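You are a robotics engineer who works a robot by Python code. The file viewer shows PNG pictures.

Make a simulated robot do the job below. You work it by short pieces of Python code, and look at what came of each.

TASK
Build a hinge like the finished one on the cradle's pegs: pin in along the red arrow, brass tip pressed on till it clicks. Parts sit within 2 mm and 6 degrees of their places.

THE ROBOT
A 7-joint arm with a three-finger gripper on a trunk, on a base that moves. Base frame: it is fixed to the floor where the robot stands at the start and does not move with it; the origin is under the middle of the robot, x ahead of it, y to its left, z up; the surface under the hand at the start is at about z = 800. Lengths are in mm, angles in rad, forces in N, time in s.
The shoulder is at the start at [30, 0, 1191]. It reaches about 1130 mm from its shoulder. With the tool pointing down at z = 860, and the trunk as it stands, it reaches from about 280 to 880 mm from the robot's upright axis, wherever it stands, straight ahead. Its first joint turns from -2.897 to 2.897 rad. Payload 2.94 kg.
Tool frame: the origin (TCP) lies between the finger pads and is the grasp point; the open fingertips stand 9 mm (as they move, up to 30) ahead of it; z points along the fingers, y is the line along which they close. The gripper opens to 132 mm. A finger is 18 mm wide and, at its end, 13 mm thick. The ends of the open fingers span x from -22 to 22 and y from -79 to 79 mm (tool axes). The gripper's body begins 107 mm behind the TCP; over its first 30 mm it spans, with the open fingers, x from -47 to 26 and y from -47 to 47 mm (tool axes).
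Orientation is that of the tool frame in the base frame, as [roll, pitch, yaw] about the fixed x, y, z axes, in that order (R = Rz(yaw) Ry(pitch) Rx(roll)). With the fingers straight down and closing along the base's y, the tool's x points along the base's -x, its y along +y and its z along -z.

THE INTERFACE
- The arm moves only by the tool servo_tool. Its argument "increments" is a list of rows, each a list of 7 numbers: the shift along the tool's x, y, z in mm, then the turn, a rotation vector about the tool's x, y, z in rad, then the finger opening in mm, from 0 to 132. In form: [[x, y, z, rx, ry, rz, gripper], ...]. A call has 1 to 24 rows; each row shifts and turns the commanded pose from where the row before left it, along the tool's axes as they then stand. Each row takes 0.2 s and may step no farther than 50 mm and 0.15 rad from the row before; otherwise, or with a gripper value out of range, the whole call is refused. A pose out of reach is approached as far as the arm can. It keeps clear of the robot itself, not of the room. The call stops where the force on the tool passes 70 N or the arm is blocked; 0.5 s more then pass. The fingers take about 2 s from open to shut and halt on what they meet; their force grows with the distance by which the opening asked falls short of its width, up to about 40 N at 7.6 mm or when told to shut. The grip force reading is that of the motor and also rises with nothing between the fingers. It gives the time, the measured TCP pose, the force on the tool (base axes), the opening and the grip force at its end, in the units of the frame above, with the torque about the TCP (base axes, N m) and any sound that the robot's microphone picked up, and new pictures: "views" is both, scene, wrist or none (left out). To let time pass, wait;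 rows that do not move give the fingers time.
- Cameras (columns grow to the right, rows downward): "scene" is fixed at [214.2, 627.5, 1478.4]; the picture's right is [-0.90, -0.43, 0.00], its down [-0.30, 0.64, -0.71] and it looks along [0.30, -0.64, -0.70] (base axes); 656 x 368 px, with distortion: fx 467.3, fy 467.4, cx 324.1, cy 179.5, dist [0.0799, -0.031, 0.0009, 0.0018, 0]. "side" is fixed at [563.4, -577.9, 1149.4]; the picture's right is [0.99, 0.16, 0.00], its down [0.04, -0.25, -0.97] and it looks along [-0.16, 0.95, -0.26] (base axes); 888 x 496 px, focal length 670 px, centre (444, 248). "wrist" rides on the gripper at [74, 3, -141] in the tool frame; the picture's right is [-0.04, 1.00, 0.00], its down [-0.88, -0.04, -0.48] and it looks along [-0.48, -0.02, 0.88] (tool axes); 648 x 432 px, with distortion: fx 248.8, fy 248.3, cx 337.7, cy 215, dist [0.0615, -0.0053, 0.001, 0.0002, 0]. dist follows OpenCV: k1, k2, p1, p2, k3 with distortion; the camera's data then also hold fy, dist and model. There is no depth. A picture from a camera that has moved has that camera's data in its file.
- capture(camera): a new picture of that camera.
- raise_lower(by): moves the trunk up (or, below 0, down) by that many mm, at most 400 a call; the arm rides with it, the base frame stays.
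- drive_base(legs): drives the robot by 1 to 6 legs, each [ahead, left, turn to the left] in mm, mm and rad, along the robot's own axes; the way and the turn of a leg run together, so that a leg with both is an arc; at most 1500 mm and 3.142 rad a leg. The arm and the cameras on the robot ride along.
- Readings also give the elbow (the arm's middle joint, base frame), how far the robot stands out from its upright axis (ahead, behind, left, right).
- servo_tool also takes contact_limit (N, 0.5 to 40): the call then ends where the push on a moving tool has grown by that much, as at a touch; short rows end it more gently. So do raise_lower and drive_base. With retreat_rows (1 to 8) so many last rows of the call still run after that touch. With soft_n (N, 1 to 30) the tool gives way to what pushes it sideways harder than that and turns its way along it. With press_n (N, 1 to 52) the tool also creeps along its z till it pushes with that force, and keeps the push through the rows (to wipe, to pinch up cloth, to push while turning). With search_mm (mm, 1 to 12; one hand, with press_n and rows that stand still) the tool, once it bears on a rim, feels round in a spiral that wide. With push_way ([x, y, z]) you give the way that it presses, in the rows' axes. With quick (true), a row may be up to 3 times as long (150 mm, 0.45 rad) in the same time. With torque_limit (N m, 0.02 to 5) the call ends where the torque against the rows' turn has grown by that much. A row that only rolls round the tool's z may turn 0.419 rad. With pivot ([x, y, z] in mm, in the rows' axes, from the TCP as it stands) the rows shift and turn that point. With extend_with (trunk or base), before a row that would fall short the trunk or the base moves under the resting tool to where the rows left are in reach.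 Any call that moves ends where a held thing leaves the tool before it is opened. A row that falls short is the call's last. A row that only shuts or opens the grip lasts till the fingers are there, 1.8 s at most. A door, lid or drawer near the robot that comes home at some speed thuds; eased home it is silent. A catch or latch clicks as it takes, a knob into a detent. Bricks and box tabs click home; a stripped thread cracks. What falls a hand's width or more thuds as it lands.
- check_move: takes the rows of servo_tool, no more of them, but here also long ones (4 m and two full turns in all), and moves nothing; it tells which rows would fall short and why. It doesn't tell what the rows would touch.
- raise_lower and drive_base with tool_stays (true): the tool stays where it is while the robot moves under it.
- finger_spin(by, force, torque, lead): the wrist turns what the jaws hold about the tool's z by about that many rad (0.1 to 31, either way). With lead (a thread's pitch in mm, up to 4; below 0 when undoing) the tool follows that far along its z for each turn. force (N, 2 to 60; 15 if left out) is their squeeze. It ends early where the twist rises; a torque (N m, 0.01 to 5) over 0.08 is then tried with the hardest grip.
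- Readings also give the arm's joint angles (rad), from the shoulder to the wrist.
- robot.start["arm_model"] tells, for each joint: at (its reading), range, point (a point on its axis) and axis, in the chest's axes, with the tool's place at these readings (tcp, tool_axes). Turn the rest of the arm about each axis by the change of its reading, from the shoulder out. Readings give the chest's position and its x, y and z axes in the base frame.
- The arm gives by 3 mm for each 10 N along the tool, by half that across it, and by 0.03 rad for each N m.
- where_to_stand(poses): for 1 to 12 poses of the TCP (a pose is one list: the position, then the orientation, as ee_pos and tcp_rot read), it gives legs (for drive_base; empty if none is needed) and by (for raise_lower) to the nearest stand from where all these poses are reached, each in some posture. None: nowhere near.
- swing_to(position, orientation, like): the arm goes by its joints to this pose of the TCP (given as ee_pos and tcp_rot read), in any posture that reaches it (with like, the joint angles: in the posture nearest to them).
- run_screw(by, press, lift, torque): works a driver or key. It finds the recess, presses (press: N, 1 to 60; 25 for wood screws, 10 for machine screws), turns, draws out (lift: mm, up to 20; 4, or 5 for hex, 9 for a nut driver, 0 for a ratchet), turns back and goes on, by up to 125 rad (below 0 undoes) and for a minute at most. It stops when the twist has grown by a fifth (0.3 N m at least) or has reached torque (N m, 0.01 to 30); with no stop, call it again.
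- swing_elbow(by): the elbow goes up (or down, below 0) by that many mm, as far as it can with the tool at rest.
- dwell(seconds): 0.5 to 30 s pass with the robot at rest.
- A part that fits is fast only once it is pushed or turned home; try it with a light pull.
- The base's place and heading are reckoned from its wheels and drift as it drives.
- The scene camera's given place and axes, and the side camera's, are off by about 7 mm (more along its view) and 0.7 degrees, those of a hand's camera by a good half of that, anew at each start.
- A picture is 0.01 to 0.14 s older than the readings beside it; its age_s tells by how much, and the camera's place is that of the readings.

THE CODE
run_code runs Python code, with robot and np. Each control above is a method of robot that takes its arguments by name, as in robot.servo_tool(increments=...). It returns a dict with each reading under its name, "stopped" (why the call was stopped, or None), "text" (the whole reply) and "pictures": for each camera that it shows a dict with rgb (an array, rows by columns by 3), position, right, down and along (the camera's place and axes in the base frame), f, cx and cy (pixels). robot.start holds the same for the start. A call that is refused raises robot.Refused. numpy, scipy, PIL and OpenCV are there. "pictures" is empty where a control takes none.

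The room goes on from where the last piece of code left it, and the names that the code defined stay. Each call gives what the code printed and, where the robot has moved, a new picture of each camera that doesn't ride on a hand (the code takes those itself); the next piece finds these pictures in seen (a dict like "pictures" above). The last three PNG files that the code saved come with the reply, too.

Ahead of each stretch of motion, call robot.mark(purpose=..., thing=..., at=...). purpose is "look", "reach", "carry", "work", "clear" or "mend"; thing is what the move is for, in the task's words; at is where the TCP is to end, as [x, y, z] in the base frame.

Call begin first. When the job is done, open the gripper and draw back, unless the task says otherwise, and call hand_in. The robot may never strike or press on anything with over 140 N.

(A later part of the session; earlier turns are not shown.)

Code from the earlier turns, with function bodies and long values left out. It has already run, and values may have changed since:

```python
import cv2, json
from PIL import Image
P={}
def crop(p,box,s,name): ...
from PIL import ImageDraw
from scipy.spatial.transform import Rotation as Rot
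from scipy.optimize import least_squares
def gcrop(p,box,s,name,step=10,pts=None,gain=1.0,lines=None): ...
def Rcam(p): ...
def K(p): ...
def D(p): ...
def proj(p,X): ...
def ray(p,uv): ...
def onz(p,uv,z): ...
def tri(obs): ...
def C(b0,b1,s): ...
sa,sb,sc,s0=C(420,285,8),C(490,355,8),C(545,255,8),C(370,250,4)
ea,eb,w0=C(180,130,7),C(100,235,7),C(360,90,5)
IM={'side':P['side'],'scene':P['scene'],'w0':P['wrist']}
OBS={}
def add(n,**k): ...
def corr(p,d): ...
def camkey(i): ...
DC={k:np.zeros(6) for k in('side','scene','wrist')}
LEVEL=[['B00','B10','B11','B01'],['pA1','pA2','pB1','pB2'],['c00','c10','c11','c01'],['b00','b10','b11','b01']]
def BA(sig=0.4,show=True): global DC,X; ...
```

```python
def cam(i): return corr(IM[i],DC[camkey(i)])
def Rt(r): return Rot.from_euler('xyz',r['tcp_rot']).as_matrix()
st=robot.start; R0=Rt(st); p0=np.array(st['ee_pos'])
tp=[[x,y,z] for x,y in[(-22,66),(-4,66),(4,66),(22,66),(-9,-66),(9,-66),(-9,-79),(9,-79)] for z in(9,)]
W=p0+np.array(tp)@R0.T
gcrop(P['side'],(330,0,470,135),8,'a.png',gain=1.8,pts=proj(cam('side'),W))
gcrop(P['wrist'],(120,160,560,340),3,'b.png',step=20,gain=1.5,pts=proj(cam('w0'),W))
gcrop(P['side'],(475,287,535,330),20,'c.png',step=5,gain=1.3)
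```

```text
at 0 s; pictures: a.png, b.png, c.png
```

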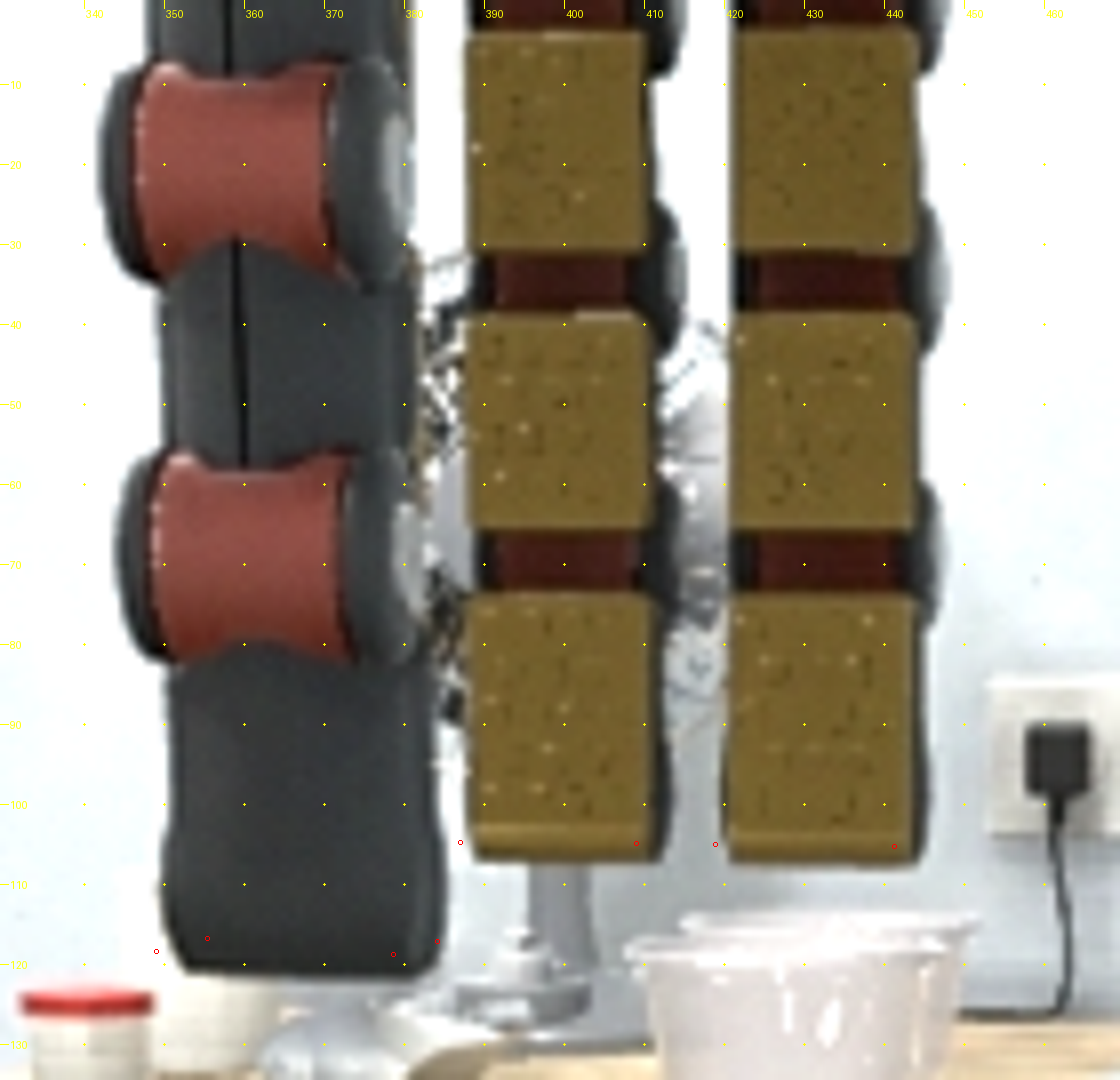

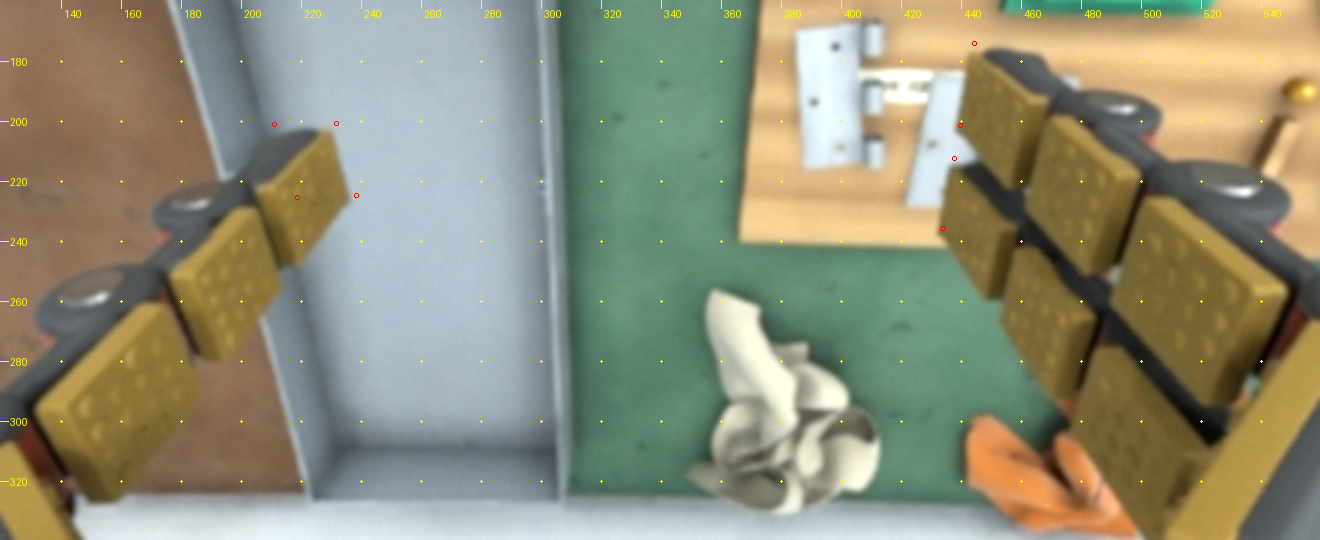

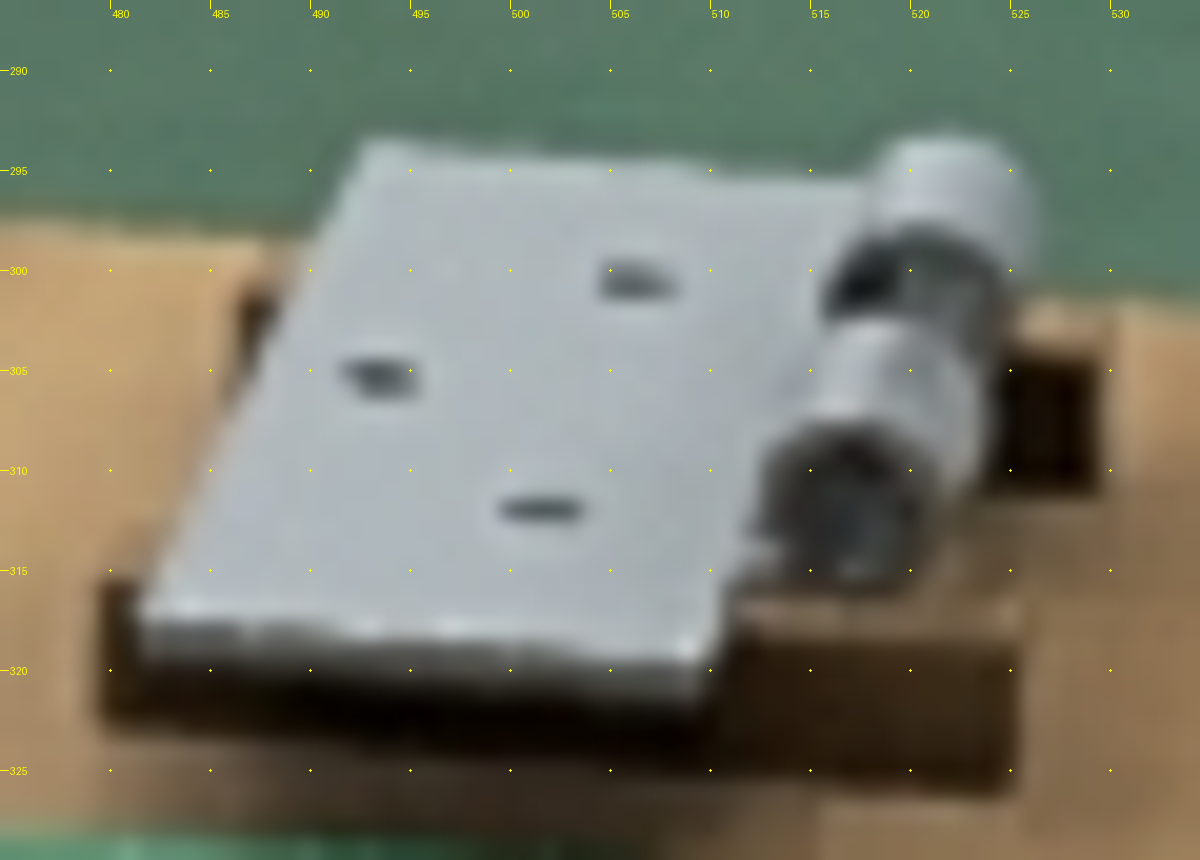

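```python
def Rz(a): return Rot.from_euler('z',a,degrees=True).as_matrix()
RD=np.diag([-1.,1,-1])
def down(psi): return Rz(psi)@RD
def unit(v): v=np.array(v,float); return v/np.linalg.norm(v)
S={'p':p0.copy(),'R':R0.copy(),'g':132.,'r':st}
def rows_from(poses,p=None,R=None):
    p=S['p'] if p is None else p; R=S['R'] if R is None else R; rows=[]
    for q,Q,g in poses:
        rows.append([*map(float,R.T@(q-p)),*map(float,Rot.from_matrix(R.T@Q).as_rotvec()),float(g)]); p,R=q,Q
    return rows
def ease(n,k=3):
    w=np.array([min(1,(i+1)/k,(n-i)/k) for i in range(n)]); return np.cumsum(w)/w.sum()
def path(p1,R1=None,g=None,ctrl=(),Rf=None,v=40,w=0.14,rs=(0,1),gs=(0,1),nmin=1,k=3):
    from math import comb
    p,R,g0=S['p'],S['R'],S['g']; g=g0 if g is None else g
    if Rf is None:
        rv=Rot.from_matrix(R.T@(R if R1 is None else R1)).as_rotvec(); Rf=lambda s:R@Rot.from_rotvec(rv*s).as_matrix()
    Cp=np.array([p,*ctrl,p1],float); m=len(Cp)-1; t=np.linspace(0,1,400)
    B=sum(comb(m,i)*((1-t)**(m-i)*t**i)[:,None]*Cp[i] for i in range(m+1))
    L=np.r_[0,np.cumsum(np.linalg.norm(np.diff(B,axis=0),axis=1))]; L=L/L[-1] if L[-1]>1e-6 else t
    cl=lambda s,ab:float(np.clip((s-ab[0])/(ab[1]-ab[0]),0,1))
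    for n in range(nmin,200):
        ps=[(np.array([np.interp(s,L,B[:,j]) for j in range(3)]),Rf(cl(s,rs)),g0+(g-g0)*cl(s,gs)) for s in ease(n,k)]
        r=np.array(rows_from(ps))
        if np.linalg.norm(r[:,:3],axis=1).max()<=v and np.linalg.norm(r[:,3:6],axis=1).max()<=w: return ps
def report(r):
    e=np.array(r['ee_pos']); 
    print('t',r['time'],'ee',e,'ee-cmd',e-S['p'],'drot(deg)',np.degrees(Rot.from_matrix(Rt(r)@S['R'].T).as_rotvec()),'F',r['wrist_force'],'T',r['ft_torque'],'gap',r['finger_gap'],r['grip_force'],'stopped',r['stopped'])
    print('  q',r['joint angles'],[l for l in r['text'].split('\n') if l.split(':')[0] not in('time','ee_pos','tcp_rot','wrist_force','ft_torque','finger_gap','grip_force','joint angles','elbow','trunk travel left (down, up)','robot x, y, heading','stands out','chest position','chest axes')])
def run(ps,**k):
    while ps:
        part,ps=ps[:24],ps[24:]
        r=robot.servo_tool(increments=rows_from(part),**k)
        S['p'],S['R'],S['g']=part[-1]; S['r']=r; report(r)
        if r['stopped']:
            S['p'],S['R']=np.array(r['ee_pos']),Rt(r); break
    return r
def hold(n,g=None): return [(S['p'].copy(),S['R'].copy(),S['g'] if g is None else g)]*n
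def check(ps):
    if len(ps)>24: ps=[ps[int(round(i))] for i in np.linspace(0,len(ps)-1,24)]
    print(robot.check_move(increments=rows_from(ps))['text'])
SN={}
def snap(n):
    SN[n]={c:robot.capture(camera=c)['pictures'][c] for c in('wrist','side','scene')}
    SN[n]['p']=np.array(S['r']['ee_pos']);SN[n]['R']=Rt(S['r']);SN[n]['pc']=S['p'].copy();SN[n]['Rc']=S['R'].copy(); return SN[n]
def cc(n,c): return corr(SN[n][c],DC[c])
Z=np.array([0,0,1.])
uA=unit((X['g3']-X['g1'])*[1,1,0]); nA=np.cross(Z,uA); psiA=np.degrees(np.arctan2(uA[1],uA[0]))+90
gA=(X['g1']+X['g3'])/2+16*nA; print(psiA,gA)
hov=np.r_[gA[:2],885]
ps=path(hov,down(psiA),112,ctrl=[hov+[0,0,110]]); print(len(ps)); check(ps)
for uv in[(467,275),(840,300),(330,488)]: print(onz(cam('side'),uv,793))
```

```text
96.74826075759204 [574.91  17.43 808.73]
15
every row is in reach
[419.26 548.68 793.  ]
[1019.19  507.76  793.  ]
[379.9  -89.61 793.  ]
at 0 s; pictures: scene, side
```

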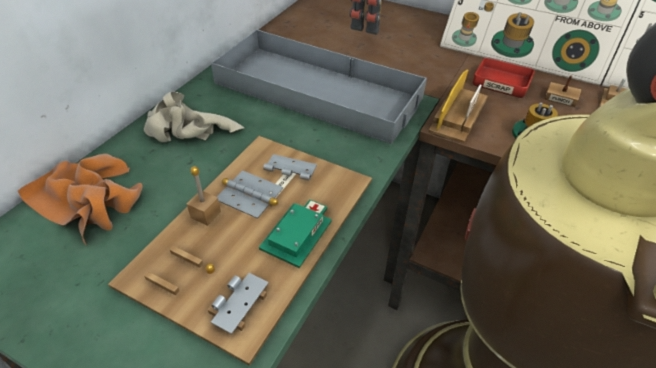

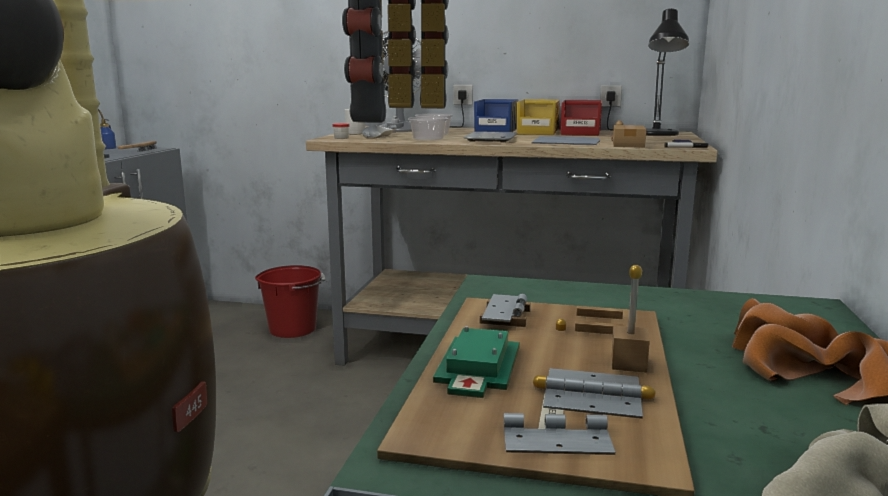

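```python
robot.mark(purpose='reach',thing='three-knuckle hinge leaf',at=[float(gA[0]),float(gA[1]),828])
r=run(ps); s=snap('hA')
gcrop(s['wrist'],(0,0,648,432),2,'a.png',step=50)
gcrop(s['side'],(470,240,650,465),5,'b.png',gain=1.5)
```

```text
t 3.5 ee [574.2  17.4 883.4] ee-cmd [-0.71 -0.03 -1.6 ] drot(deg) [ 0.03 -0.26 -0.17] F [0.2, 1.4, -0.3] T [-0.02, 0.01, 0.02] gap 114.1 0.2 stopped None
  q [-0.033, 0.4, 0.562, 1.653, -0.003, 0.518, -1.651] ["joints allow a turn about the tool's z of: [4.538, -1.222]"]
at 4 s; pictures: scene, side, a.png, b.png
```

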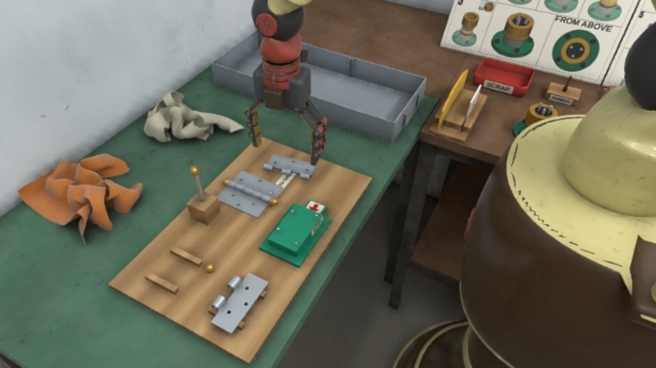

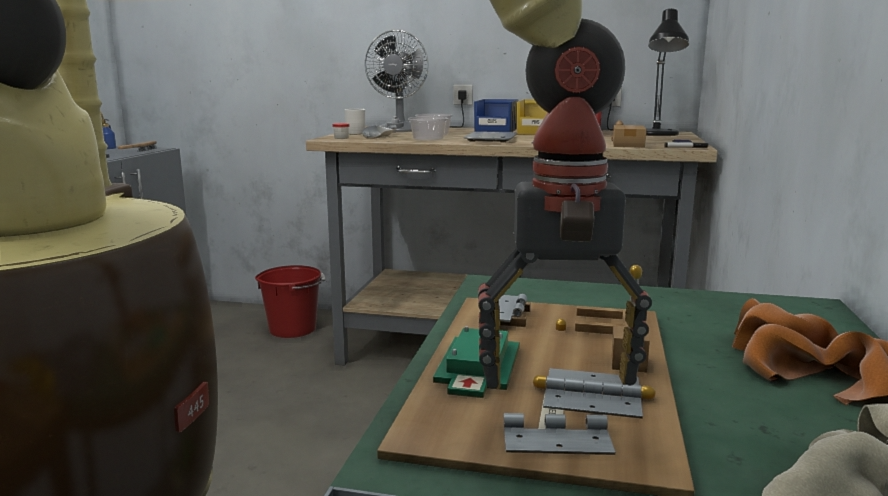

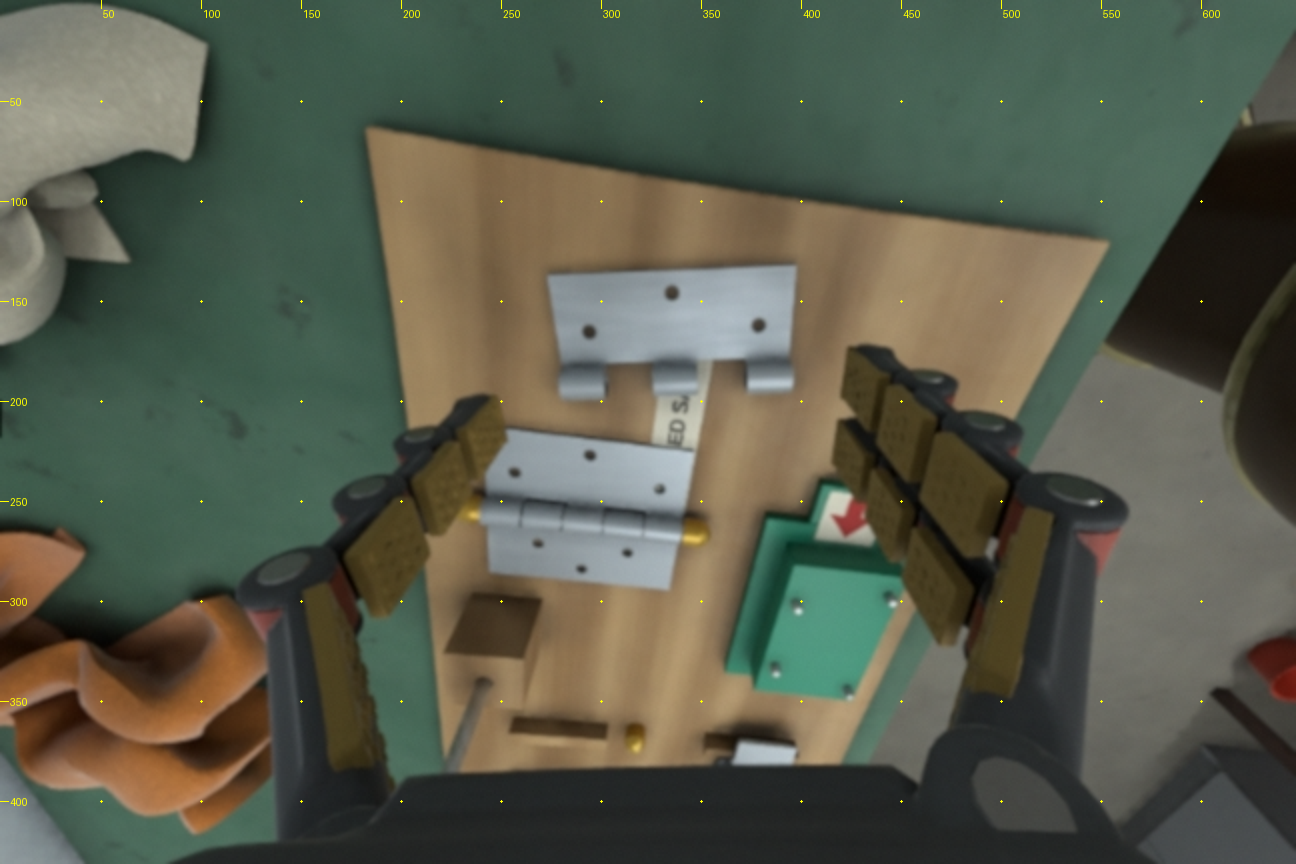

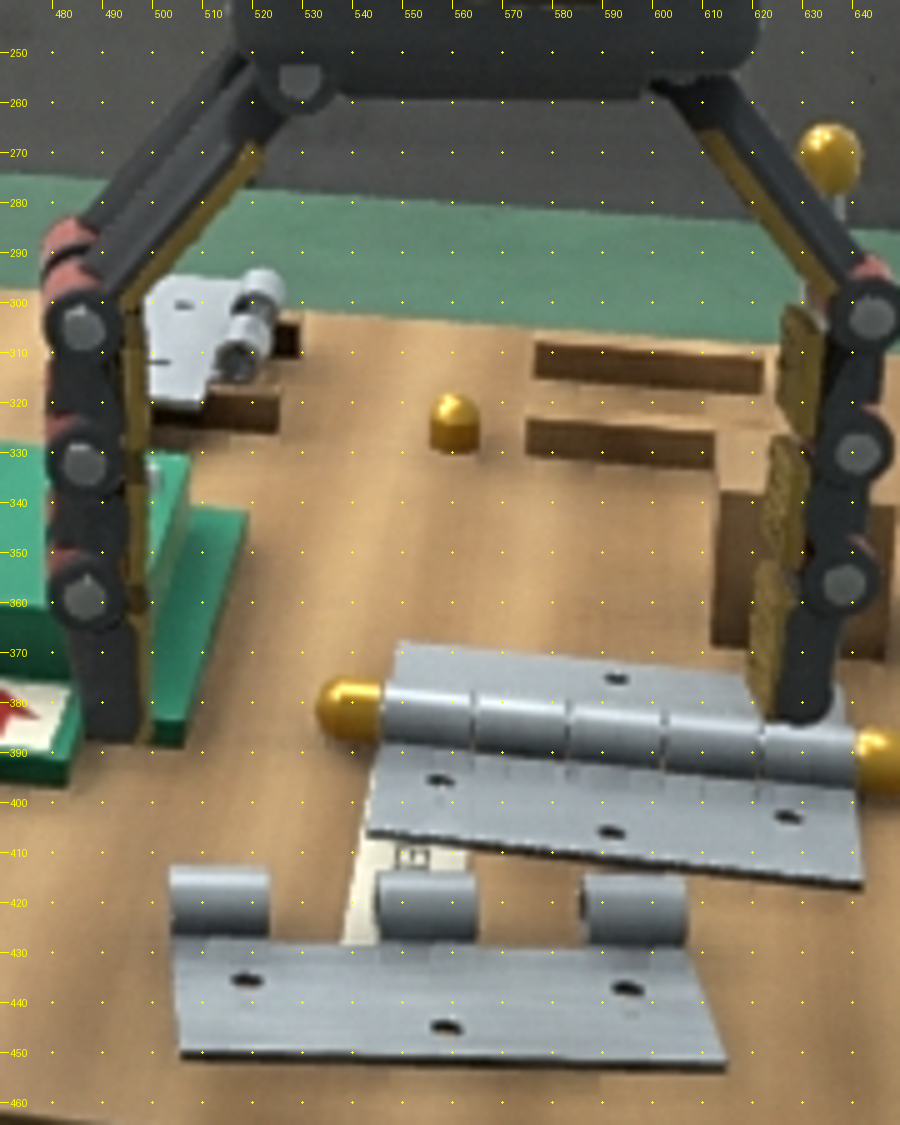

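```python
def blob(p,uv,rad=5,sign=-1,ch=None):
    a=p['rgb'].astype(float); g=a[...,2] if ch is None else a@np.array(ch)
    u,v=uv
    for it in range(4):
        n=int(rad+3); ui,vi=int(round(u)),int(round(v))
        yy,xx=np.mgrid[vi-n:vi+n+1,ui-n:ui+n+1]; w=g[yy,xx]; d=np.hypot(xx-u,yy-v)
        ring=(d>rad)&(d<rad+2); A=np.c_[np.ones(ring.sum()),xx[ring]-u,yy[ring]-v]; c=np.linalg.lstsq(A,w[ring],rcond=None)[0]
        e=sign*(w-(c[0]+c[1]*(xx-u)+c[2]*(yy-v)))*(d<=rad); e=np.clip(e/e.max(),0.15,0.65)-0.15
        u,v=(e*xx).sum()/e.sum(),(e*yy).sum()/e.sum()
    return (u,v)
IM['hA']=s['wrist']; h=C(0,0,2)
for n,uv,rd in[('g1',(758,325),6),('g2',(671,293),6),('g3',(589,331),6),('f1',(659,489),5),('f2',(590,455),5),('f3',(514,472),5),('f4',(581,569),4)]:
    add(n,hA=blob(s['wrist'],h(*uv),rd))
add('B10',hA=h(366,127));add('B00',hA=h(1110,241));add('m0',hA=h(796,265));add('m1',hA=h(547,275))
gcrop(s['wrist'],(350,230,470,390),7,'a.png')
gcrop(s['wrist'],(210,120,470,250),5,'b.png')
gcrop(s['side'],(470,0,670,270),4,'c.png',gain=1.8)
```

```text
at 4 s; pictures: a.png, b.png, c.png
```

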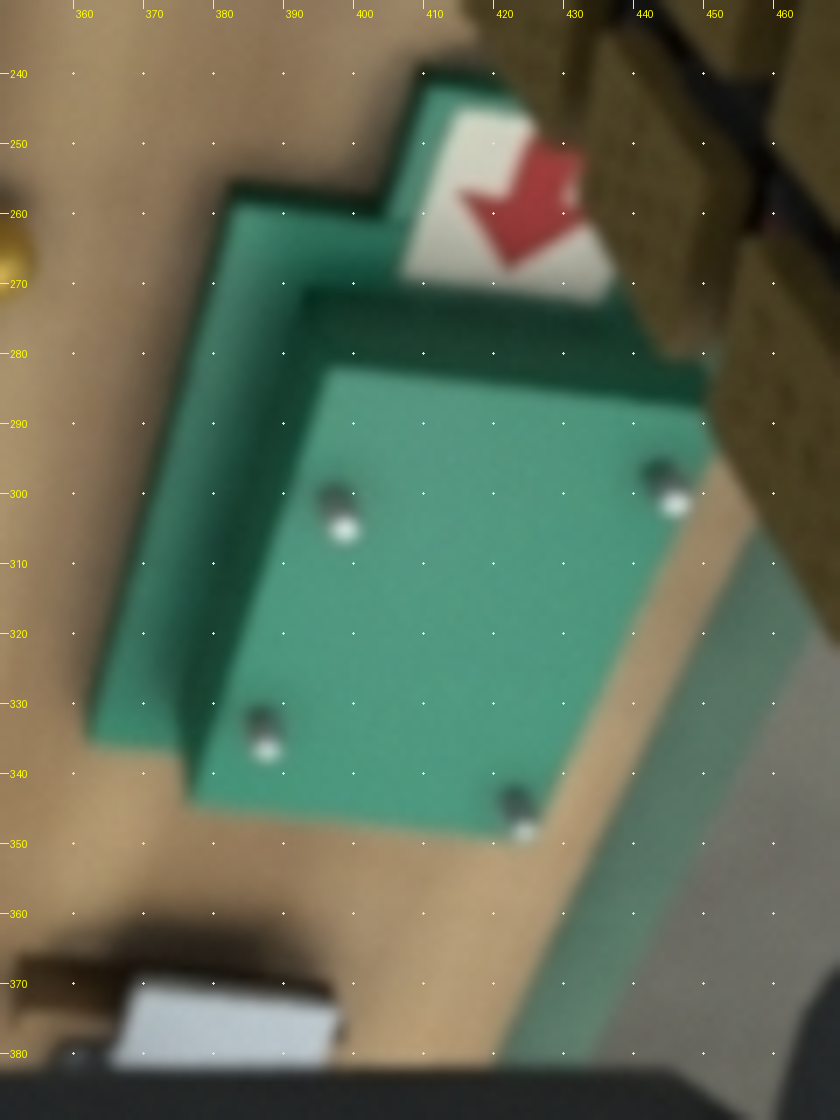

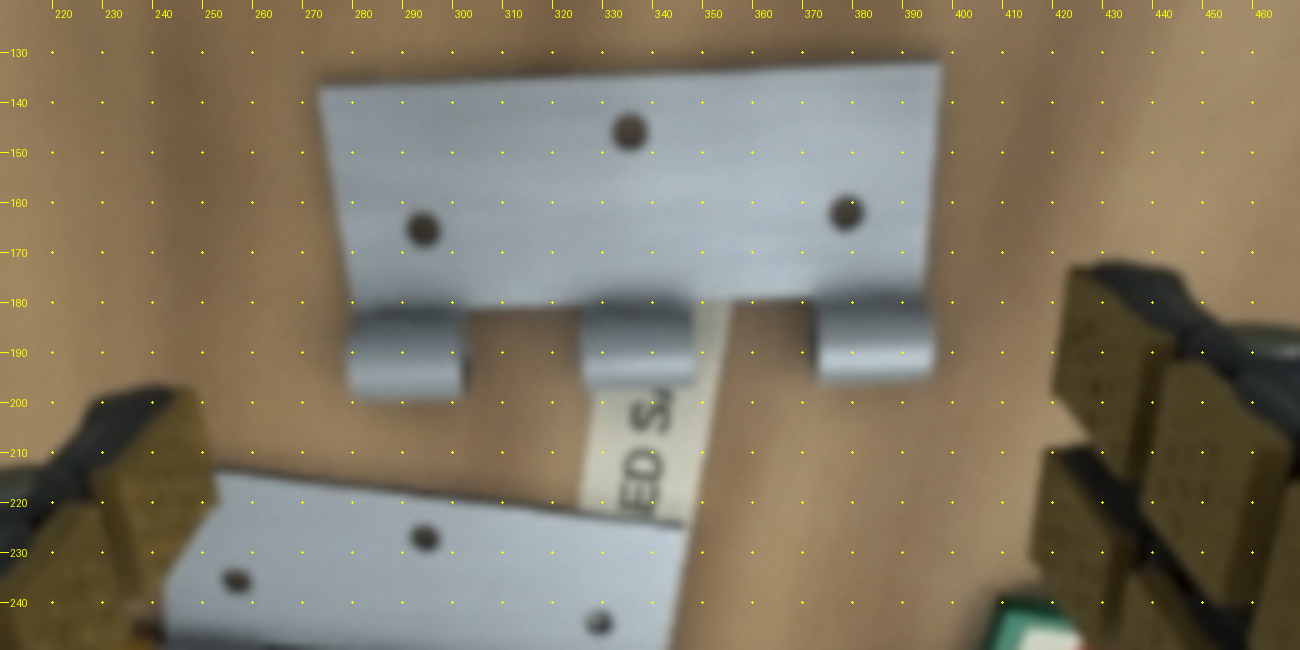

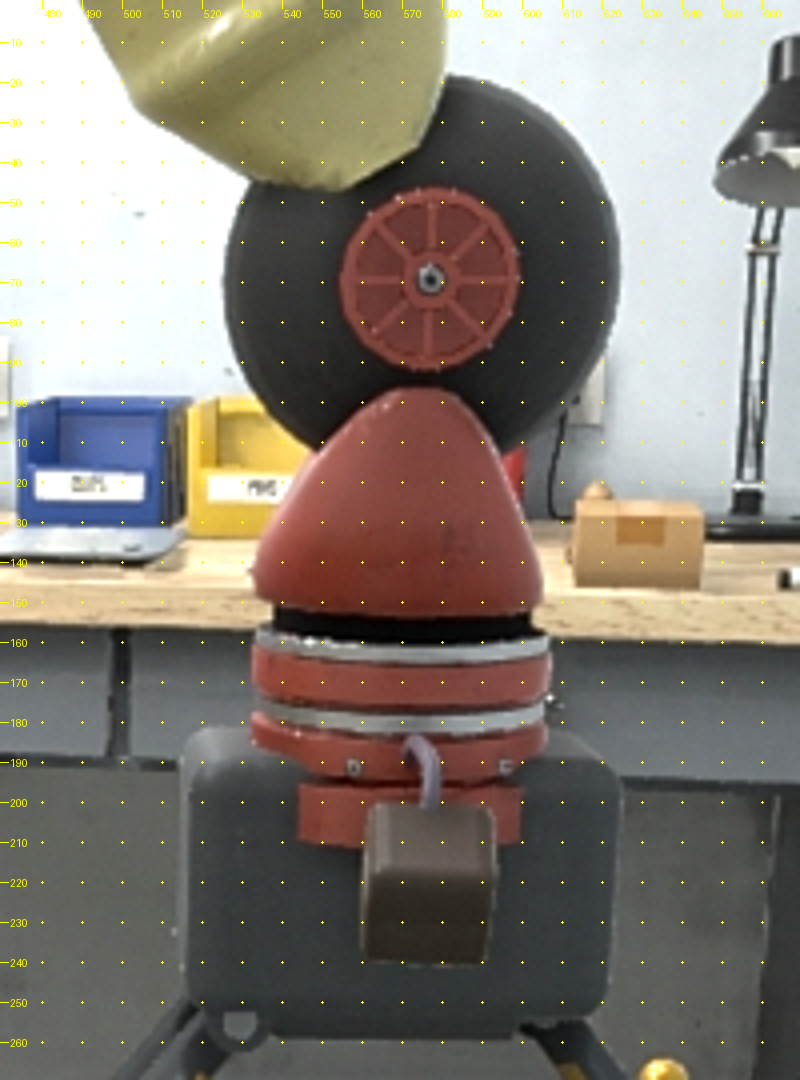

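```python
h=C(350,230,7)
for n,uv in dict(pA1=(675,503),pA2=(524,831),pB1=(344,528),pB2=(267,749),c10=(328,366),c11=(188,800),b10=(233,202),b11=(87,743)).items(): add(n,hA=h(*uv))
OBS['c10'].pop('scene')
h=C(210,120,5); add('m0',hA=h(942,62)); add('m1',hA=h(317,88))
BA()
def totool(s,Xw): return (np.array(Xw)-s['p'])@s['R']
def onplane(p,uv,q,n):
    d=ray(p,uv); return p['position']+d*((q-p['position'])@n)/(d@n)
def toolx(name,c,uv,x):
    s=SN[name]; return totool(s,onplane(cc(name,c),uv,s['p']+x*s['R'][:,0],s['R'][:,0]))
k=C(470,240,5)
for nm,uv,x in[('tip2 in',(146,743),22),('tip2 out',(88,738),22),('pad2',(151,700),22),('j3',(85,595),24),('j2',(80,467),24),('j1',(80,328),24),('j0',(301,80),24),('t j3',(843,584),11),('t j2',(858,451),11),('t j1',(873,314),11),('t tip',(775,724),9)]:
    print(nm,toolx('hA','side',k(*uv),x))
for nm,uv,x in[('f22',(1071,267),22),('f4',(1051,396),4),('f-4',(1045,449),-4),('f-22',(1030,556),-22),('t9',(191,388),9),('t-9',(219,500),-9)]:
    print(nm,toolx('hA','wrist',h(*uv),x))
```

```text
side [-4.02 -4.21  2.04] [ 0.25 -0.05 -0.06]
scene [-1.08 -7.38 -3.23] [ 0.24 -0.7   0.18]
wrist [ 2.85 -4.35  1.77] [-0.02 -0.15  0.39]
pA1 [455.94 126.   840.83] {'side': [0.1, 0.1], 'scene': [0.1, -0.0], 'w0': [0.1, -0.2], 'hA': [-0.0, -0.0]}
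pA2 [460.37 197.73 840.77] {'side': [0.1, -0.6], 'scene': [-0.2, -0.0], 'w0': [0.0, -0.2], 'hA': [0.1, -0.3]}
pB1 [500.68 135.45 840.83] {'side': [0.1, 0.1], 'scene': [0.2, -0.0], 'w0': [0.1, -0.2], 'hA': [-0.1, -0.0]}
pB2 [503.7  182.95 840.8 ] {'side': [0.1, -0.1], 'scene': [0.1, -0.0], 'w0': [0.2, -0.0], 'hA': [0.0, -0.2]}
c00 [448.67 113.83 834.69] {'side': [-0.1, -0.1], 'w0': [0.0, 0.1]}
c10 [506.05 111.17 834.75] {'side': [0.1, 0.2], 'w0': [0.2, -0.2], 'hA': [0.0, -0.0]}
c11 [511.63 205.71 834.69] {'side': [0.1, 0.6], 'scene': [-0.0, -0.2], 'hA': [0.2, 0.4]}
c01 [454.44 208.84 834.71] {'side': [-0.1, 0.0], 'scene': [-0.1, -0.0]}
b00 [435.1  103.07 816.46] {'side': [-0.0, 0.1], 'scene': [0.0, -0.0], 'w0': [0.1, -0.0]}
b10 [518.4   98.36 816.44] {'side': [0.0, 0.1], 'w0': [-0.2, 0.1], 'hA': [0.1, 0.3]}
b11 [525.28 217.24 816.47] {'side': [-0.3, -0.0], 'scene': [-0.4, 0.2], 'w0': [-0.2, 0.1], 'hA': [0.1, -0.0]}
b01 [442.39 222.09 816.43] {'side': [-0.0, 0.1], 'scene': [-0.0, -0.2], 'w0': [0.2, -0.1]}
h1 [496.96 300.16 824.15] {'side': [0.1, 0.0], 'scene': [0.1, -0.0], 'w0': [0.1, -0.1]}
h2 [483.49 324.9  824.11] {'side': [0.2, -0.1], 'scene': [0.1, 0.0], 'w0': [0.1, -0.2]}
h3 [499.93 347.82 824.14] {'side': [0.2, -0.1], 'scene': [0.0, 0.0], 'w0': [0.1, -0.2]}
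l00 [471.4  275.81 823.51] {'side': [-0.1, -0.2], 'scene': [-0.1, 0.1], 'w0': [-0.1, -0.0]}
l10 [510.26 272.81 824.85] {'side': [-0.3, 0.6], 'scene': [-0.4, -0.4], 'w0': [0.4, -0.0]}
l01 [477.63 375.18 824.24] {'side': [-0.2, 0.1], 'scene': [-0.2, -0.1], 'w0': [0.1, -0.1]}
l11 [515.68 372.86 825.19] {'scene': [0.0, 0.0], 'w0': [0.1, -0.0]}
g1 [537.32   0.29 812.3 ] {'side': [0.1, -0.1], 'scene': [0.1, 0.2], 'w0': [0.0, -0.0], 'hA': [0.0, -0.1]}
g2 [574.9  -10.41 812.36] {'side': [0.1, -0.1], 'scene': [0.0, 0.2], 'w0': [0.2, -0.0], 'hA': [0.0, -0.2]}
g3 [608.92   8.87 812.26] {'side': [-0.1, -0.0], 'scene': [-0.2, -0.1], 'w0': [0.0, -0.2], 'hA': [-0.1, -0.1]}
m0 [526.33 -25.06 811.68] {'side': [-0.1, -0.2], 'scene': [0.4, 0.3], 'w0': [0.1, -0.0], 'hA': [-0.3, -0.2]}
m1 [625.62 -13.14 812.09] {'side': [0.2, 0.1], 'scene': [0.1, -0.3], 'w0': [0.4, 0.0], 'hA': [0.2, -0.0]}
B00 [408.3  -40.19 808.53] {'side': [-0.4, 0.1], 'scene': [0.0, -0.6], 'w0': [-0.1, 0.4], 'hA': [-0.0, 0.3]}
B10 [686.79 -57.23 808.55] {'side': [-0.1, 0.1], 'scene': [-0.1, -0.0], 'w0': [0.0, 0.1], 'hA': [-0.0, -0.0]}
B11 [713.9  380.85 808.57] {'side': [-0.1, -0.0], 'scene': [-0.1, 0.1], 'w0': [-0.2, 0.0]}
B01 [434.09 397.94 808.54] {'side': [0.1, -0.1], 'scene': [0.1, 0.0]}
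f1 [573.78  88.52 811.73] {'side': [-0.1, 0.1], 'scene': [0.1, -0.1], 'hA': [-0.1, 0.1]}
f2 [608.83  70.34 812.47] {'side': [0.0, -0.2], 'scene': [0.1, 0.2], 'w0': [0.1, 0.0], 'hA': [-0.0, -0.2]}
f3 [645.76  83.42 812.18] {'side': [0.0, -0.0], 'scene': [0.0, 0.1], 'hA': [-0.0, -0.1]}
f4 [613.57 144.21 812.28] {'side': [0.1, -0.2], 'scene': [0.3, 0.3], 'hA': [-0.1, -0.2]}
F00 [558.69  65.19 811.32] {'side': [0.0, -0.0], 'scene': [0.1, 0.0]}
F10 [658.25  58.78 811.58] {'side': [-0.0, -0.2], 'scene': [-0.2, 0.3], 'w0': [-0.5, -0.0]}
F01 [564.01 156.65 812.27] {'side': [-0.0, 0.0], 'scene': [-0.0, -0.0]}
F11 [663.85 147.81 812.56] {'side': [-0.3, 0.2], 'scene': [-0.7, -0.4]}
head [657.32 189.26 924.54] {'side': [-0.0, 0.0], 'scene': [-0.0, -0.0]}
pinfoot [657.78 189.62 848.79] {'side': [0.1, -0.1], 'scene': [0.2, 0.1]}
tip [577.62 289.26 814.77] {'side': [-0.0, 0.0], 'scene': [-0.1, -0.1], 'w0': [0.1, -0.2]}
k00 [636.64 170.21 849.28] {'side': [0.2, -0.1], 'scene': [0.4, 0.2]}
tip2 in [22.   59.4  16.95]
tip2 out [22.   70.1  16.13]
pad2 [22.   58.62  8.25]
j3 [ 24.    71.01 -13.41]
j2 [ 24.    72.18 -38.36]
j1 [ 24.    72.47 -64.88]
j0 [  24.     34.64 -111.01]
t j3 [ 11.   -68.22 -11.9 ]
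t j2 [ 11.   -69.1  -38.09]
t j1 [ 11.   -69.9  -64.47]
t tip [  9.   -58.17  17.49]
f22 [22.   57.67 12.89]
f4 [ 4.   57.67 13.79]
f-4 [-4.   57.9  14.06]
f-22 [-22.    58.29  15.62]
t9 [  9.   -55.58  14.65]
t-9 [ -9.   -56.03  16.53]
at 4 s; pictures: none, as the robot has not moved
```

```python
SN['w0']=dict(P,p=p0,R=R0)
a0,a1,a2,a3=C(330,0,8),C(120,160,3),C(470,240,5),C(210,120,5)
# tool-fixed points: (snap,cam,uv,lambda params->xyz)
TP={'zt':(17,3),'ch':(3,1),'jy':(13,3),'jz':(29,3),'z0':(9,.4)}
TO=[]
for uv,x in[((467,861),22),((650,861),4),((727,863),-4),((915,863),-22)]: TO.append(('w0','side',a0(*uv),lambda t,x=x:[x,66.1,t['z0']]))
for uv,x in[((467,824),22),((650,824),4),((727,828),-4),((915,828),-22)]: TO.append(('w0','side',a0(*uv),lambda t,x=x:[x,66.1,t['z0']-t['ch']]))
for uv,x,y in[((331,131),9,-1),((349,200),-9,-1),((969,54),22,1),((957,131),4,1),((950,168),-4,1),((939,233),-22,1)]: TO.append(('w0','wrist',a1(*uv),lambda t,x=x,y=y:[x,66.1*y,t['z0']-t['ch']]))
for uv,x,y in[((191,388),9,-1),((219,500),-9,-1),((1071,267),22,1),((1051,396),4,1),((1045,449),-4,1),((1030,556),-22,1)]: TO.append(('hA','wrist',a3(*uv),lambda t,x=x,y=y:[x,57*y,t['zt']-t['ch']]))
TO.append(('hA','side',a2(85,595),lambda t:[24,57+t['jy'],t['zt']-t['jz']]))
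TO.append(('hA','side',a2(843,584),lambda t:[11,-57-t['jy'],t['zt']-t['jz']]))
TO.append(('hA','side',a2(150,743),lambda t:[22,57,t['zt']]))
DIST=[('g1','g3',72),('pA1','pA2',72),('h1','h3',48),('pB1','pB2',48),('m0','m1',100),('B00','B10',280),('B00','B01',440),('B10','B11',440)]
EXTRA=[]
def BA(sig=0.3,show=()):
    global DC,X,TV,DW
    names=[n for n in OBS if len(OBS[n])>1]; ni={n:j for j,n in enumerate(names)}
    wims=[i for i in IM if camkey(i)=='wrist']
    X0=np.array([tri([(corr(IM[i],DC[camkey(i)]),uv) for i,uv in OBS[n].items()])[0] for n in names])
    ks=['side','scene','wrist']; nw=len(wims); o=18+6*nw; tk=list(TP); o2=o+len(tk); tm=np.array([TP[k] for k in tk],float)
    idx={i:[j for j,n in enumerate(names) if i in OBS[n]] for i in IM}
    uvs={i:np.array([OBS[names[j]][i] for j in idx[i]]) for i in IM}
    def f(v):
        Xs=v[o2:].reshape(-1,3); r=[]; t=dict(zip(tk,v[o:o2]))
        for i in IM:
            if not idx[i]: continue
            k=ks.index(camkey(i)); d=v[6*k:6*k+6]
            if i in wims: j=wims.index(i); d=d+v[18+6*j:24+6*j]
            r.append(((proj(corr(IM[i],d),Xs[idx[i]])-uvs[i])/sig).ravel())
        cache={}
        for n,c,uv,fn in TO:
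            k=ks.index(c)
            if (n,c) not in cache: cache[n,c]=corr(SN[n][c],v[6*k:6*k+6])
            r.append((proj(cache[n,c],SN[n]['p']+SN[n]['R']@np.array(fn(t)))[0]-uv)/0.6)
        for k,(a,b) in enumerate([(5,.008),(5,.008),(2.5,.0045)]):
            r.append(v[6*k:6*k+3]/np.array([a,a,1.5*a])); r.append(v[6*k+3:6*k+6]/b)
        w=v[18:o].reshape(-1,6); r.append((w/np.array([.3,.3,.3,.0015,.0015,.0015])).ravel())
        r.append((v[o:o2]-tm[:,0])/tm[:,1])
        for L in LEVEL:
            z=np.array([Xs[ni[n],2] for n in L]); r.append((z-z.mean())/0.2)
        r.append([(np.linalg.norm(Xs[ni[a]]-Xs[ni[b]])-d)/(0.2+d*.002) for a,b,d in DIST])
        for e in EXTRA: r.append(np.atleast_1d(e(lambda n:Xs[ni[n]],t)))
        return np.concatenate(r)
    s=least_squares(f,np.concatenate([DC[k] for k in ks]+[np.zeros(6*nw),tm[:,0],X0.ravel()]),loss='soft_l1',f_scale=2,x_scale='jac',max_nfev=25)
    DC={k:s.x[6*j:6*j+6] for j,k in enumerate(ks)}; TV=dict(zip(tk,s.x[o:o2])); DW=dict(zip(wims,s.x[18:o].reshape(-1,6)))
    X=dict(zip(names,s.x[o2:].reshape(-1,3)))
    for k in ks: print(k,DC[k][:3],np.degrees(DC[k][3:]))
    for k in DW: print(' d',k,DW[k][:3],np.degrees(DW[k][3:]))
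    print({k:round(float(v),2) for k,v in TV.items()},'cost',s.cost)
    for n in show: print(n,X[n],{i:np.round(proj(corr(IM[i],DC[camkey(i)]+DW.get(i,0)),X[n])[0]-uv,1).tolist() for i,uv in OBS[n].items()})
BA(show=['pA1','pA2','pB1','pB2','c10','g1','g2','g3','m0','m1','B00','B10','h1','h3','head','tip'])
```

```text
side [-0.58 -3.24  2.92] [0.11 0.14 0.06]
scene [-1.98 -6.92 -5.54] [ 0.15 -0.68  0.32]
wrist [ 1.37 -2.55  0.22] [ 0.02 -0.2   0.51]
 d w0 [0.37 0.07 0.18] [ 0.   -0.12  0.02]
 d hA [-0.01 -0.61  0.33] [-0.07 -0.    0.02]
{'zt': 15.29, 'ch': 3.14, 'jy': 12.35, 'jz': 29.07, 'z0': 9.07} cost 89.91605251846605
pA1 [456.84 126.54 841.99] {'side': [-0.0, 0.0], 'scene': [0.1, -0.0], 'w0': [0.1, -0.0], 'hA': [-0.1, -0.0]}
pA2 [461.03 198.46 841.91] {'side': [0.0, -0.6], 'scene': [-0.1, -0.0], 'w0': [-0.1, -0.0], 'hA': [0.1, -0.2]}
pB1 [501.6  136.04 842.02] {'side': [0.0, 0.1], 'scene': [0.2, -0.1], 'w0': [0.0, -0.1], 'hA': [-0.1, -0.1]}
pB2 [504.46 183.87 841.94] {'side': [0.1, -0.1], 'scene': [0.1, 0.0], 'w0': [0.2, 0.0], 'hA': [-0.0, -0.1]}
c10 [507.05 111.79 835.92] {'side': [0.0, 0.2], 'w0': [0.2, -0.1], 'hA': [-0.1, -0.1]}
g1 [538.73   0.73 813.56] {'side': [0.0, -0.1], 'scene': [0.1, 0.2], 'w0': [0.1, -0.0], 'hA': [-0.1, -0.1]}
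g2 [576.32  -9.88 813.65] {'side': [0.1, -0.1], 'scene': [-0.0, 0.2], 'w0': [0.2, -0.1], 'hA': [0.0, -0.2]}
g3 [610.25   9.51 813.62] {'side': [-0.0, -0.0], 'scene': [-0.2, -0.1], 'w0': [0.1, -0.3], 'hA': [0.0, -0.1]}
m0 [527.81 -24.69 812.93] {'side': [-0.3, -0.3], 'scene': [0.3, 0.3], 'w0': [0.1, 0.0], 'hA': [-0.4, -0.2]}
m1 [627.03 -12.48 813.48] {'side': [0.3, 0.1], 'scene': [0.1, -0.3], 'w0': [0.5, -0.0], 'hA': [0.2, -0.0]}
B00 [409.67 -40.24 809.87] {'side': [-1.1, -0.2], 'scene': [-0.1, -0.6], 'w0': [-0.0, 0.6], 'hA': [-0.1, 0.1]}
B10 [688.29 -56.46 810.08] {'side': [0.2, 0.1], 'scene': [-0.1, -0.0], 'w0': [0.0, 0.0], 'hA': [0.1, 0.0]}
h1 [497.29 301.28 825.51] {'side': [0.1, -0.0], 'scene': [0.1, -0.0], 'w0': [0.0, -0.1]}
h3 [500.1  349.17 825.56] {'side': [0.2, -0.1], 'scene': [0.0, 0.1], 'w0': [-0.0, -0.1]}
head [657.97 190.75 925.74] {'side': [0.1, -0.0], 'scene': [0.1, 0.1]}
tip [578.03 290.58 816.21] {'side': [0.0, 0.0], 'scene': [-0.1, -0.1], 'w0': [0.0, -0.2]}
at 4 s; pictures: none, as the robot has not moved
```

```python
def tipdz(g): return np.sqrt(59.6**2-(37.8+(g-114.1)/2)**2)-46.1
TP['z0']=(8,1.5); EXTRA.append(lambda x,t:(t['zt']+tipdz(132.2)-t['z0'])/0.4)
BA(show=['g1','g3','B00','c10'])
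def sync(): S['p'],S['R']=np.array(S['r']['ee_pos']),Rt(S['r'])
uA=unit((X['g3']-X['g1'])*[1,1,0]); nA=np.cross(Z,uA); psiA=np.degrees(np.arctan2(uA[1],uA[0]))+90
gA=(X['g1']+X['g3'])/2+16*nA
zg=X['B00'][2]+TV['zt']+tipdz(98)+0.8; print(psiA,gA,zg)
assert 829<zg<836
sync(); r=run(path(np.r_[gA[:2],zg],down(psiA),107,v=12)); s=snap('gA')
gcrop(s['wrist'],(200,110,480,280),5,'a.png')
gcrop(s['side'],(480,390,640,470),8,'b.png',gain=1.5)
```

```text
side [-0.73 -3.45  2.23] [0.14 0.13 0.03]
scene [-1.89 -7.22 -5.66] [ 0.17 -0.68  0.31]
wrist [ 1.38 -2.69  0.36] [ 0.02 -0.19  0.5 ]
 d w0 [0.35 0.08 0.16] [ 0.01 -0.11  0.02]
 d hA [-0.01 -0.65  0.29] [-0.07 -0.    0.02]
{'zt': 16.05, 'ch': 3.1, 'jy': 12.44, 'jz': 29.58, 'z0': 8.87} cost 99.52284679809847
g1 [538.74   0.63 813.26] {'side': [0.0, -0.1], 'scene': [0.1, 0.2], 'w0': [0.1, -0.0], 'hA': [-0.1, -0.1]}
g3 [610.3   9.4 813.3] {'side': [-0.1, -0.0], 'scene': [-0.2, -0.1], 'w0': [0.0, -0.3], 'hA': [0.0, -0.1]}
B00 [409.6  -40.32 809.57] {'side': [-0.9, -0.1], 'scene': [-0.0, -0.6], 'w0': [-0.0, 0.6], 'hA': [-0.1, 0.1]}
c10 [507.07 111.71 835.67] {'side': [0.0, 0.2], 'w0': [0.2, -0.1], 'hA': [-0.0, -0.1]}
96.97953804161398 [572.58  20.9  813.28] 831.9675988720138
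t 5.9 ee [572.   19.4 834.9] ee-cmd [-0.58 -1.5   2.93] drot(deg) [-0.3   0.06  0.11] F [0.7, -0.1, -0.2] T [0.02, -0.03, -0.01] gap 107.2 0.1 stopped None
  q [-0.038, 0.478, 0.597, 1.616, -0.009, 0.447, -1.649] ["joints allow a turn about the tool's z of: [4.538, -1.222]"]
at 6 s; pictures: scene, side, a.png, b.png
```

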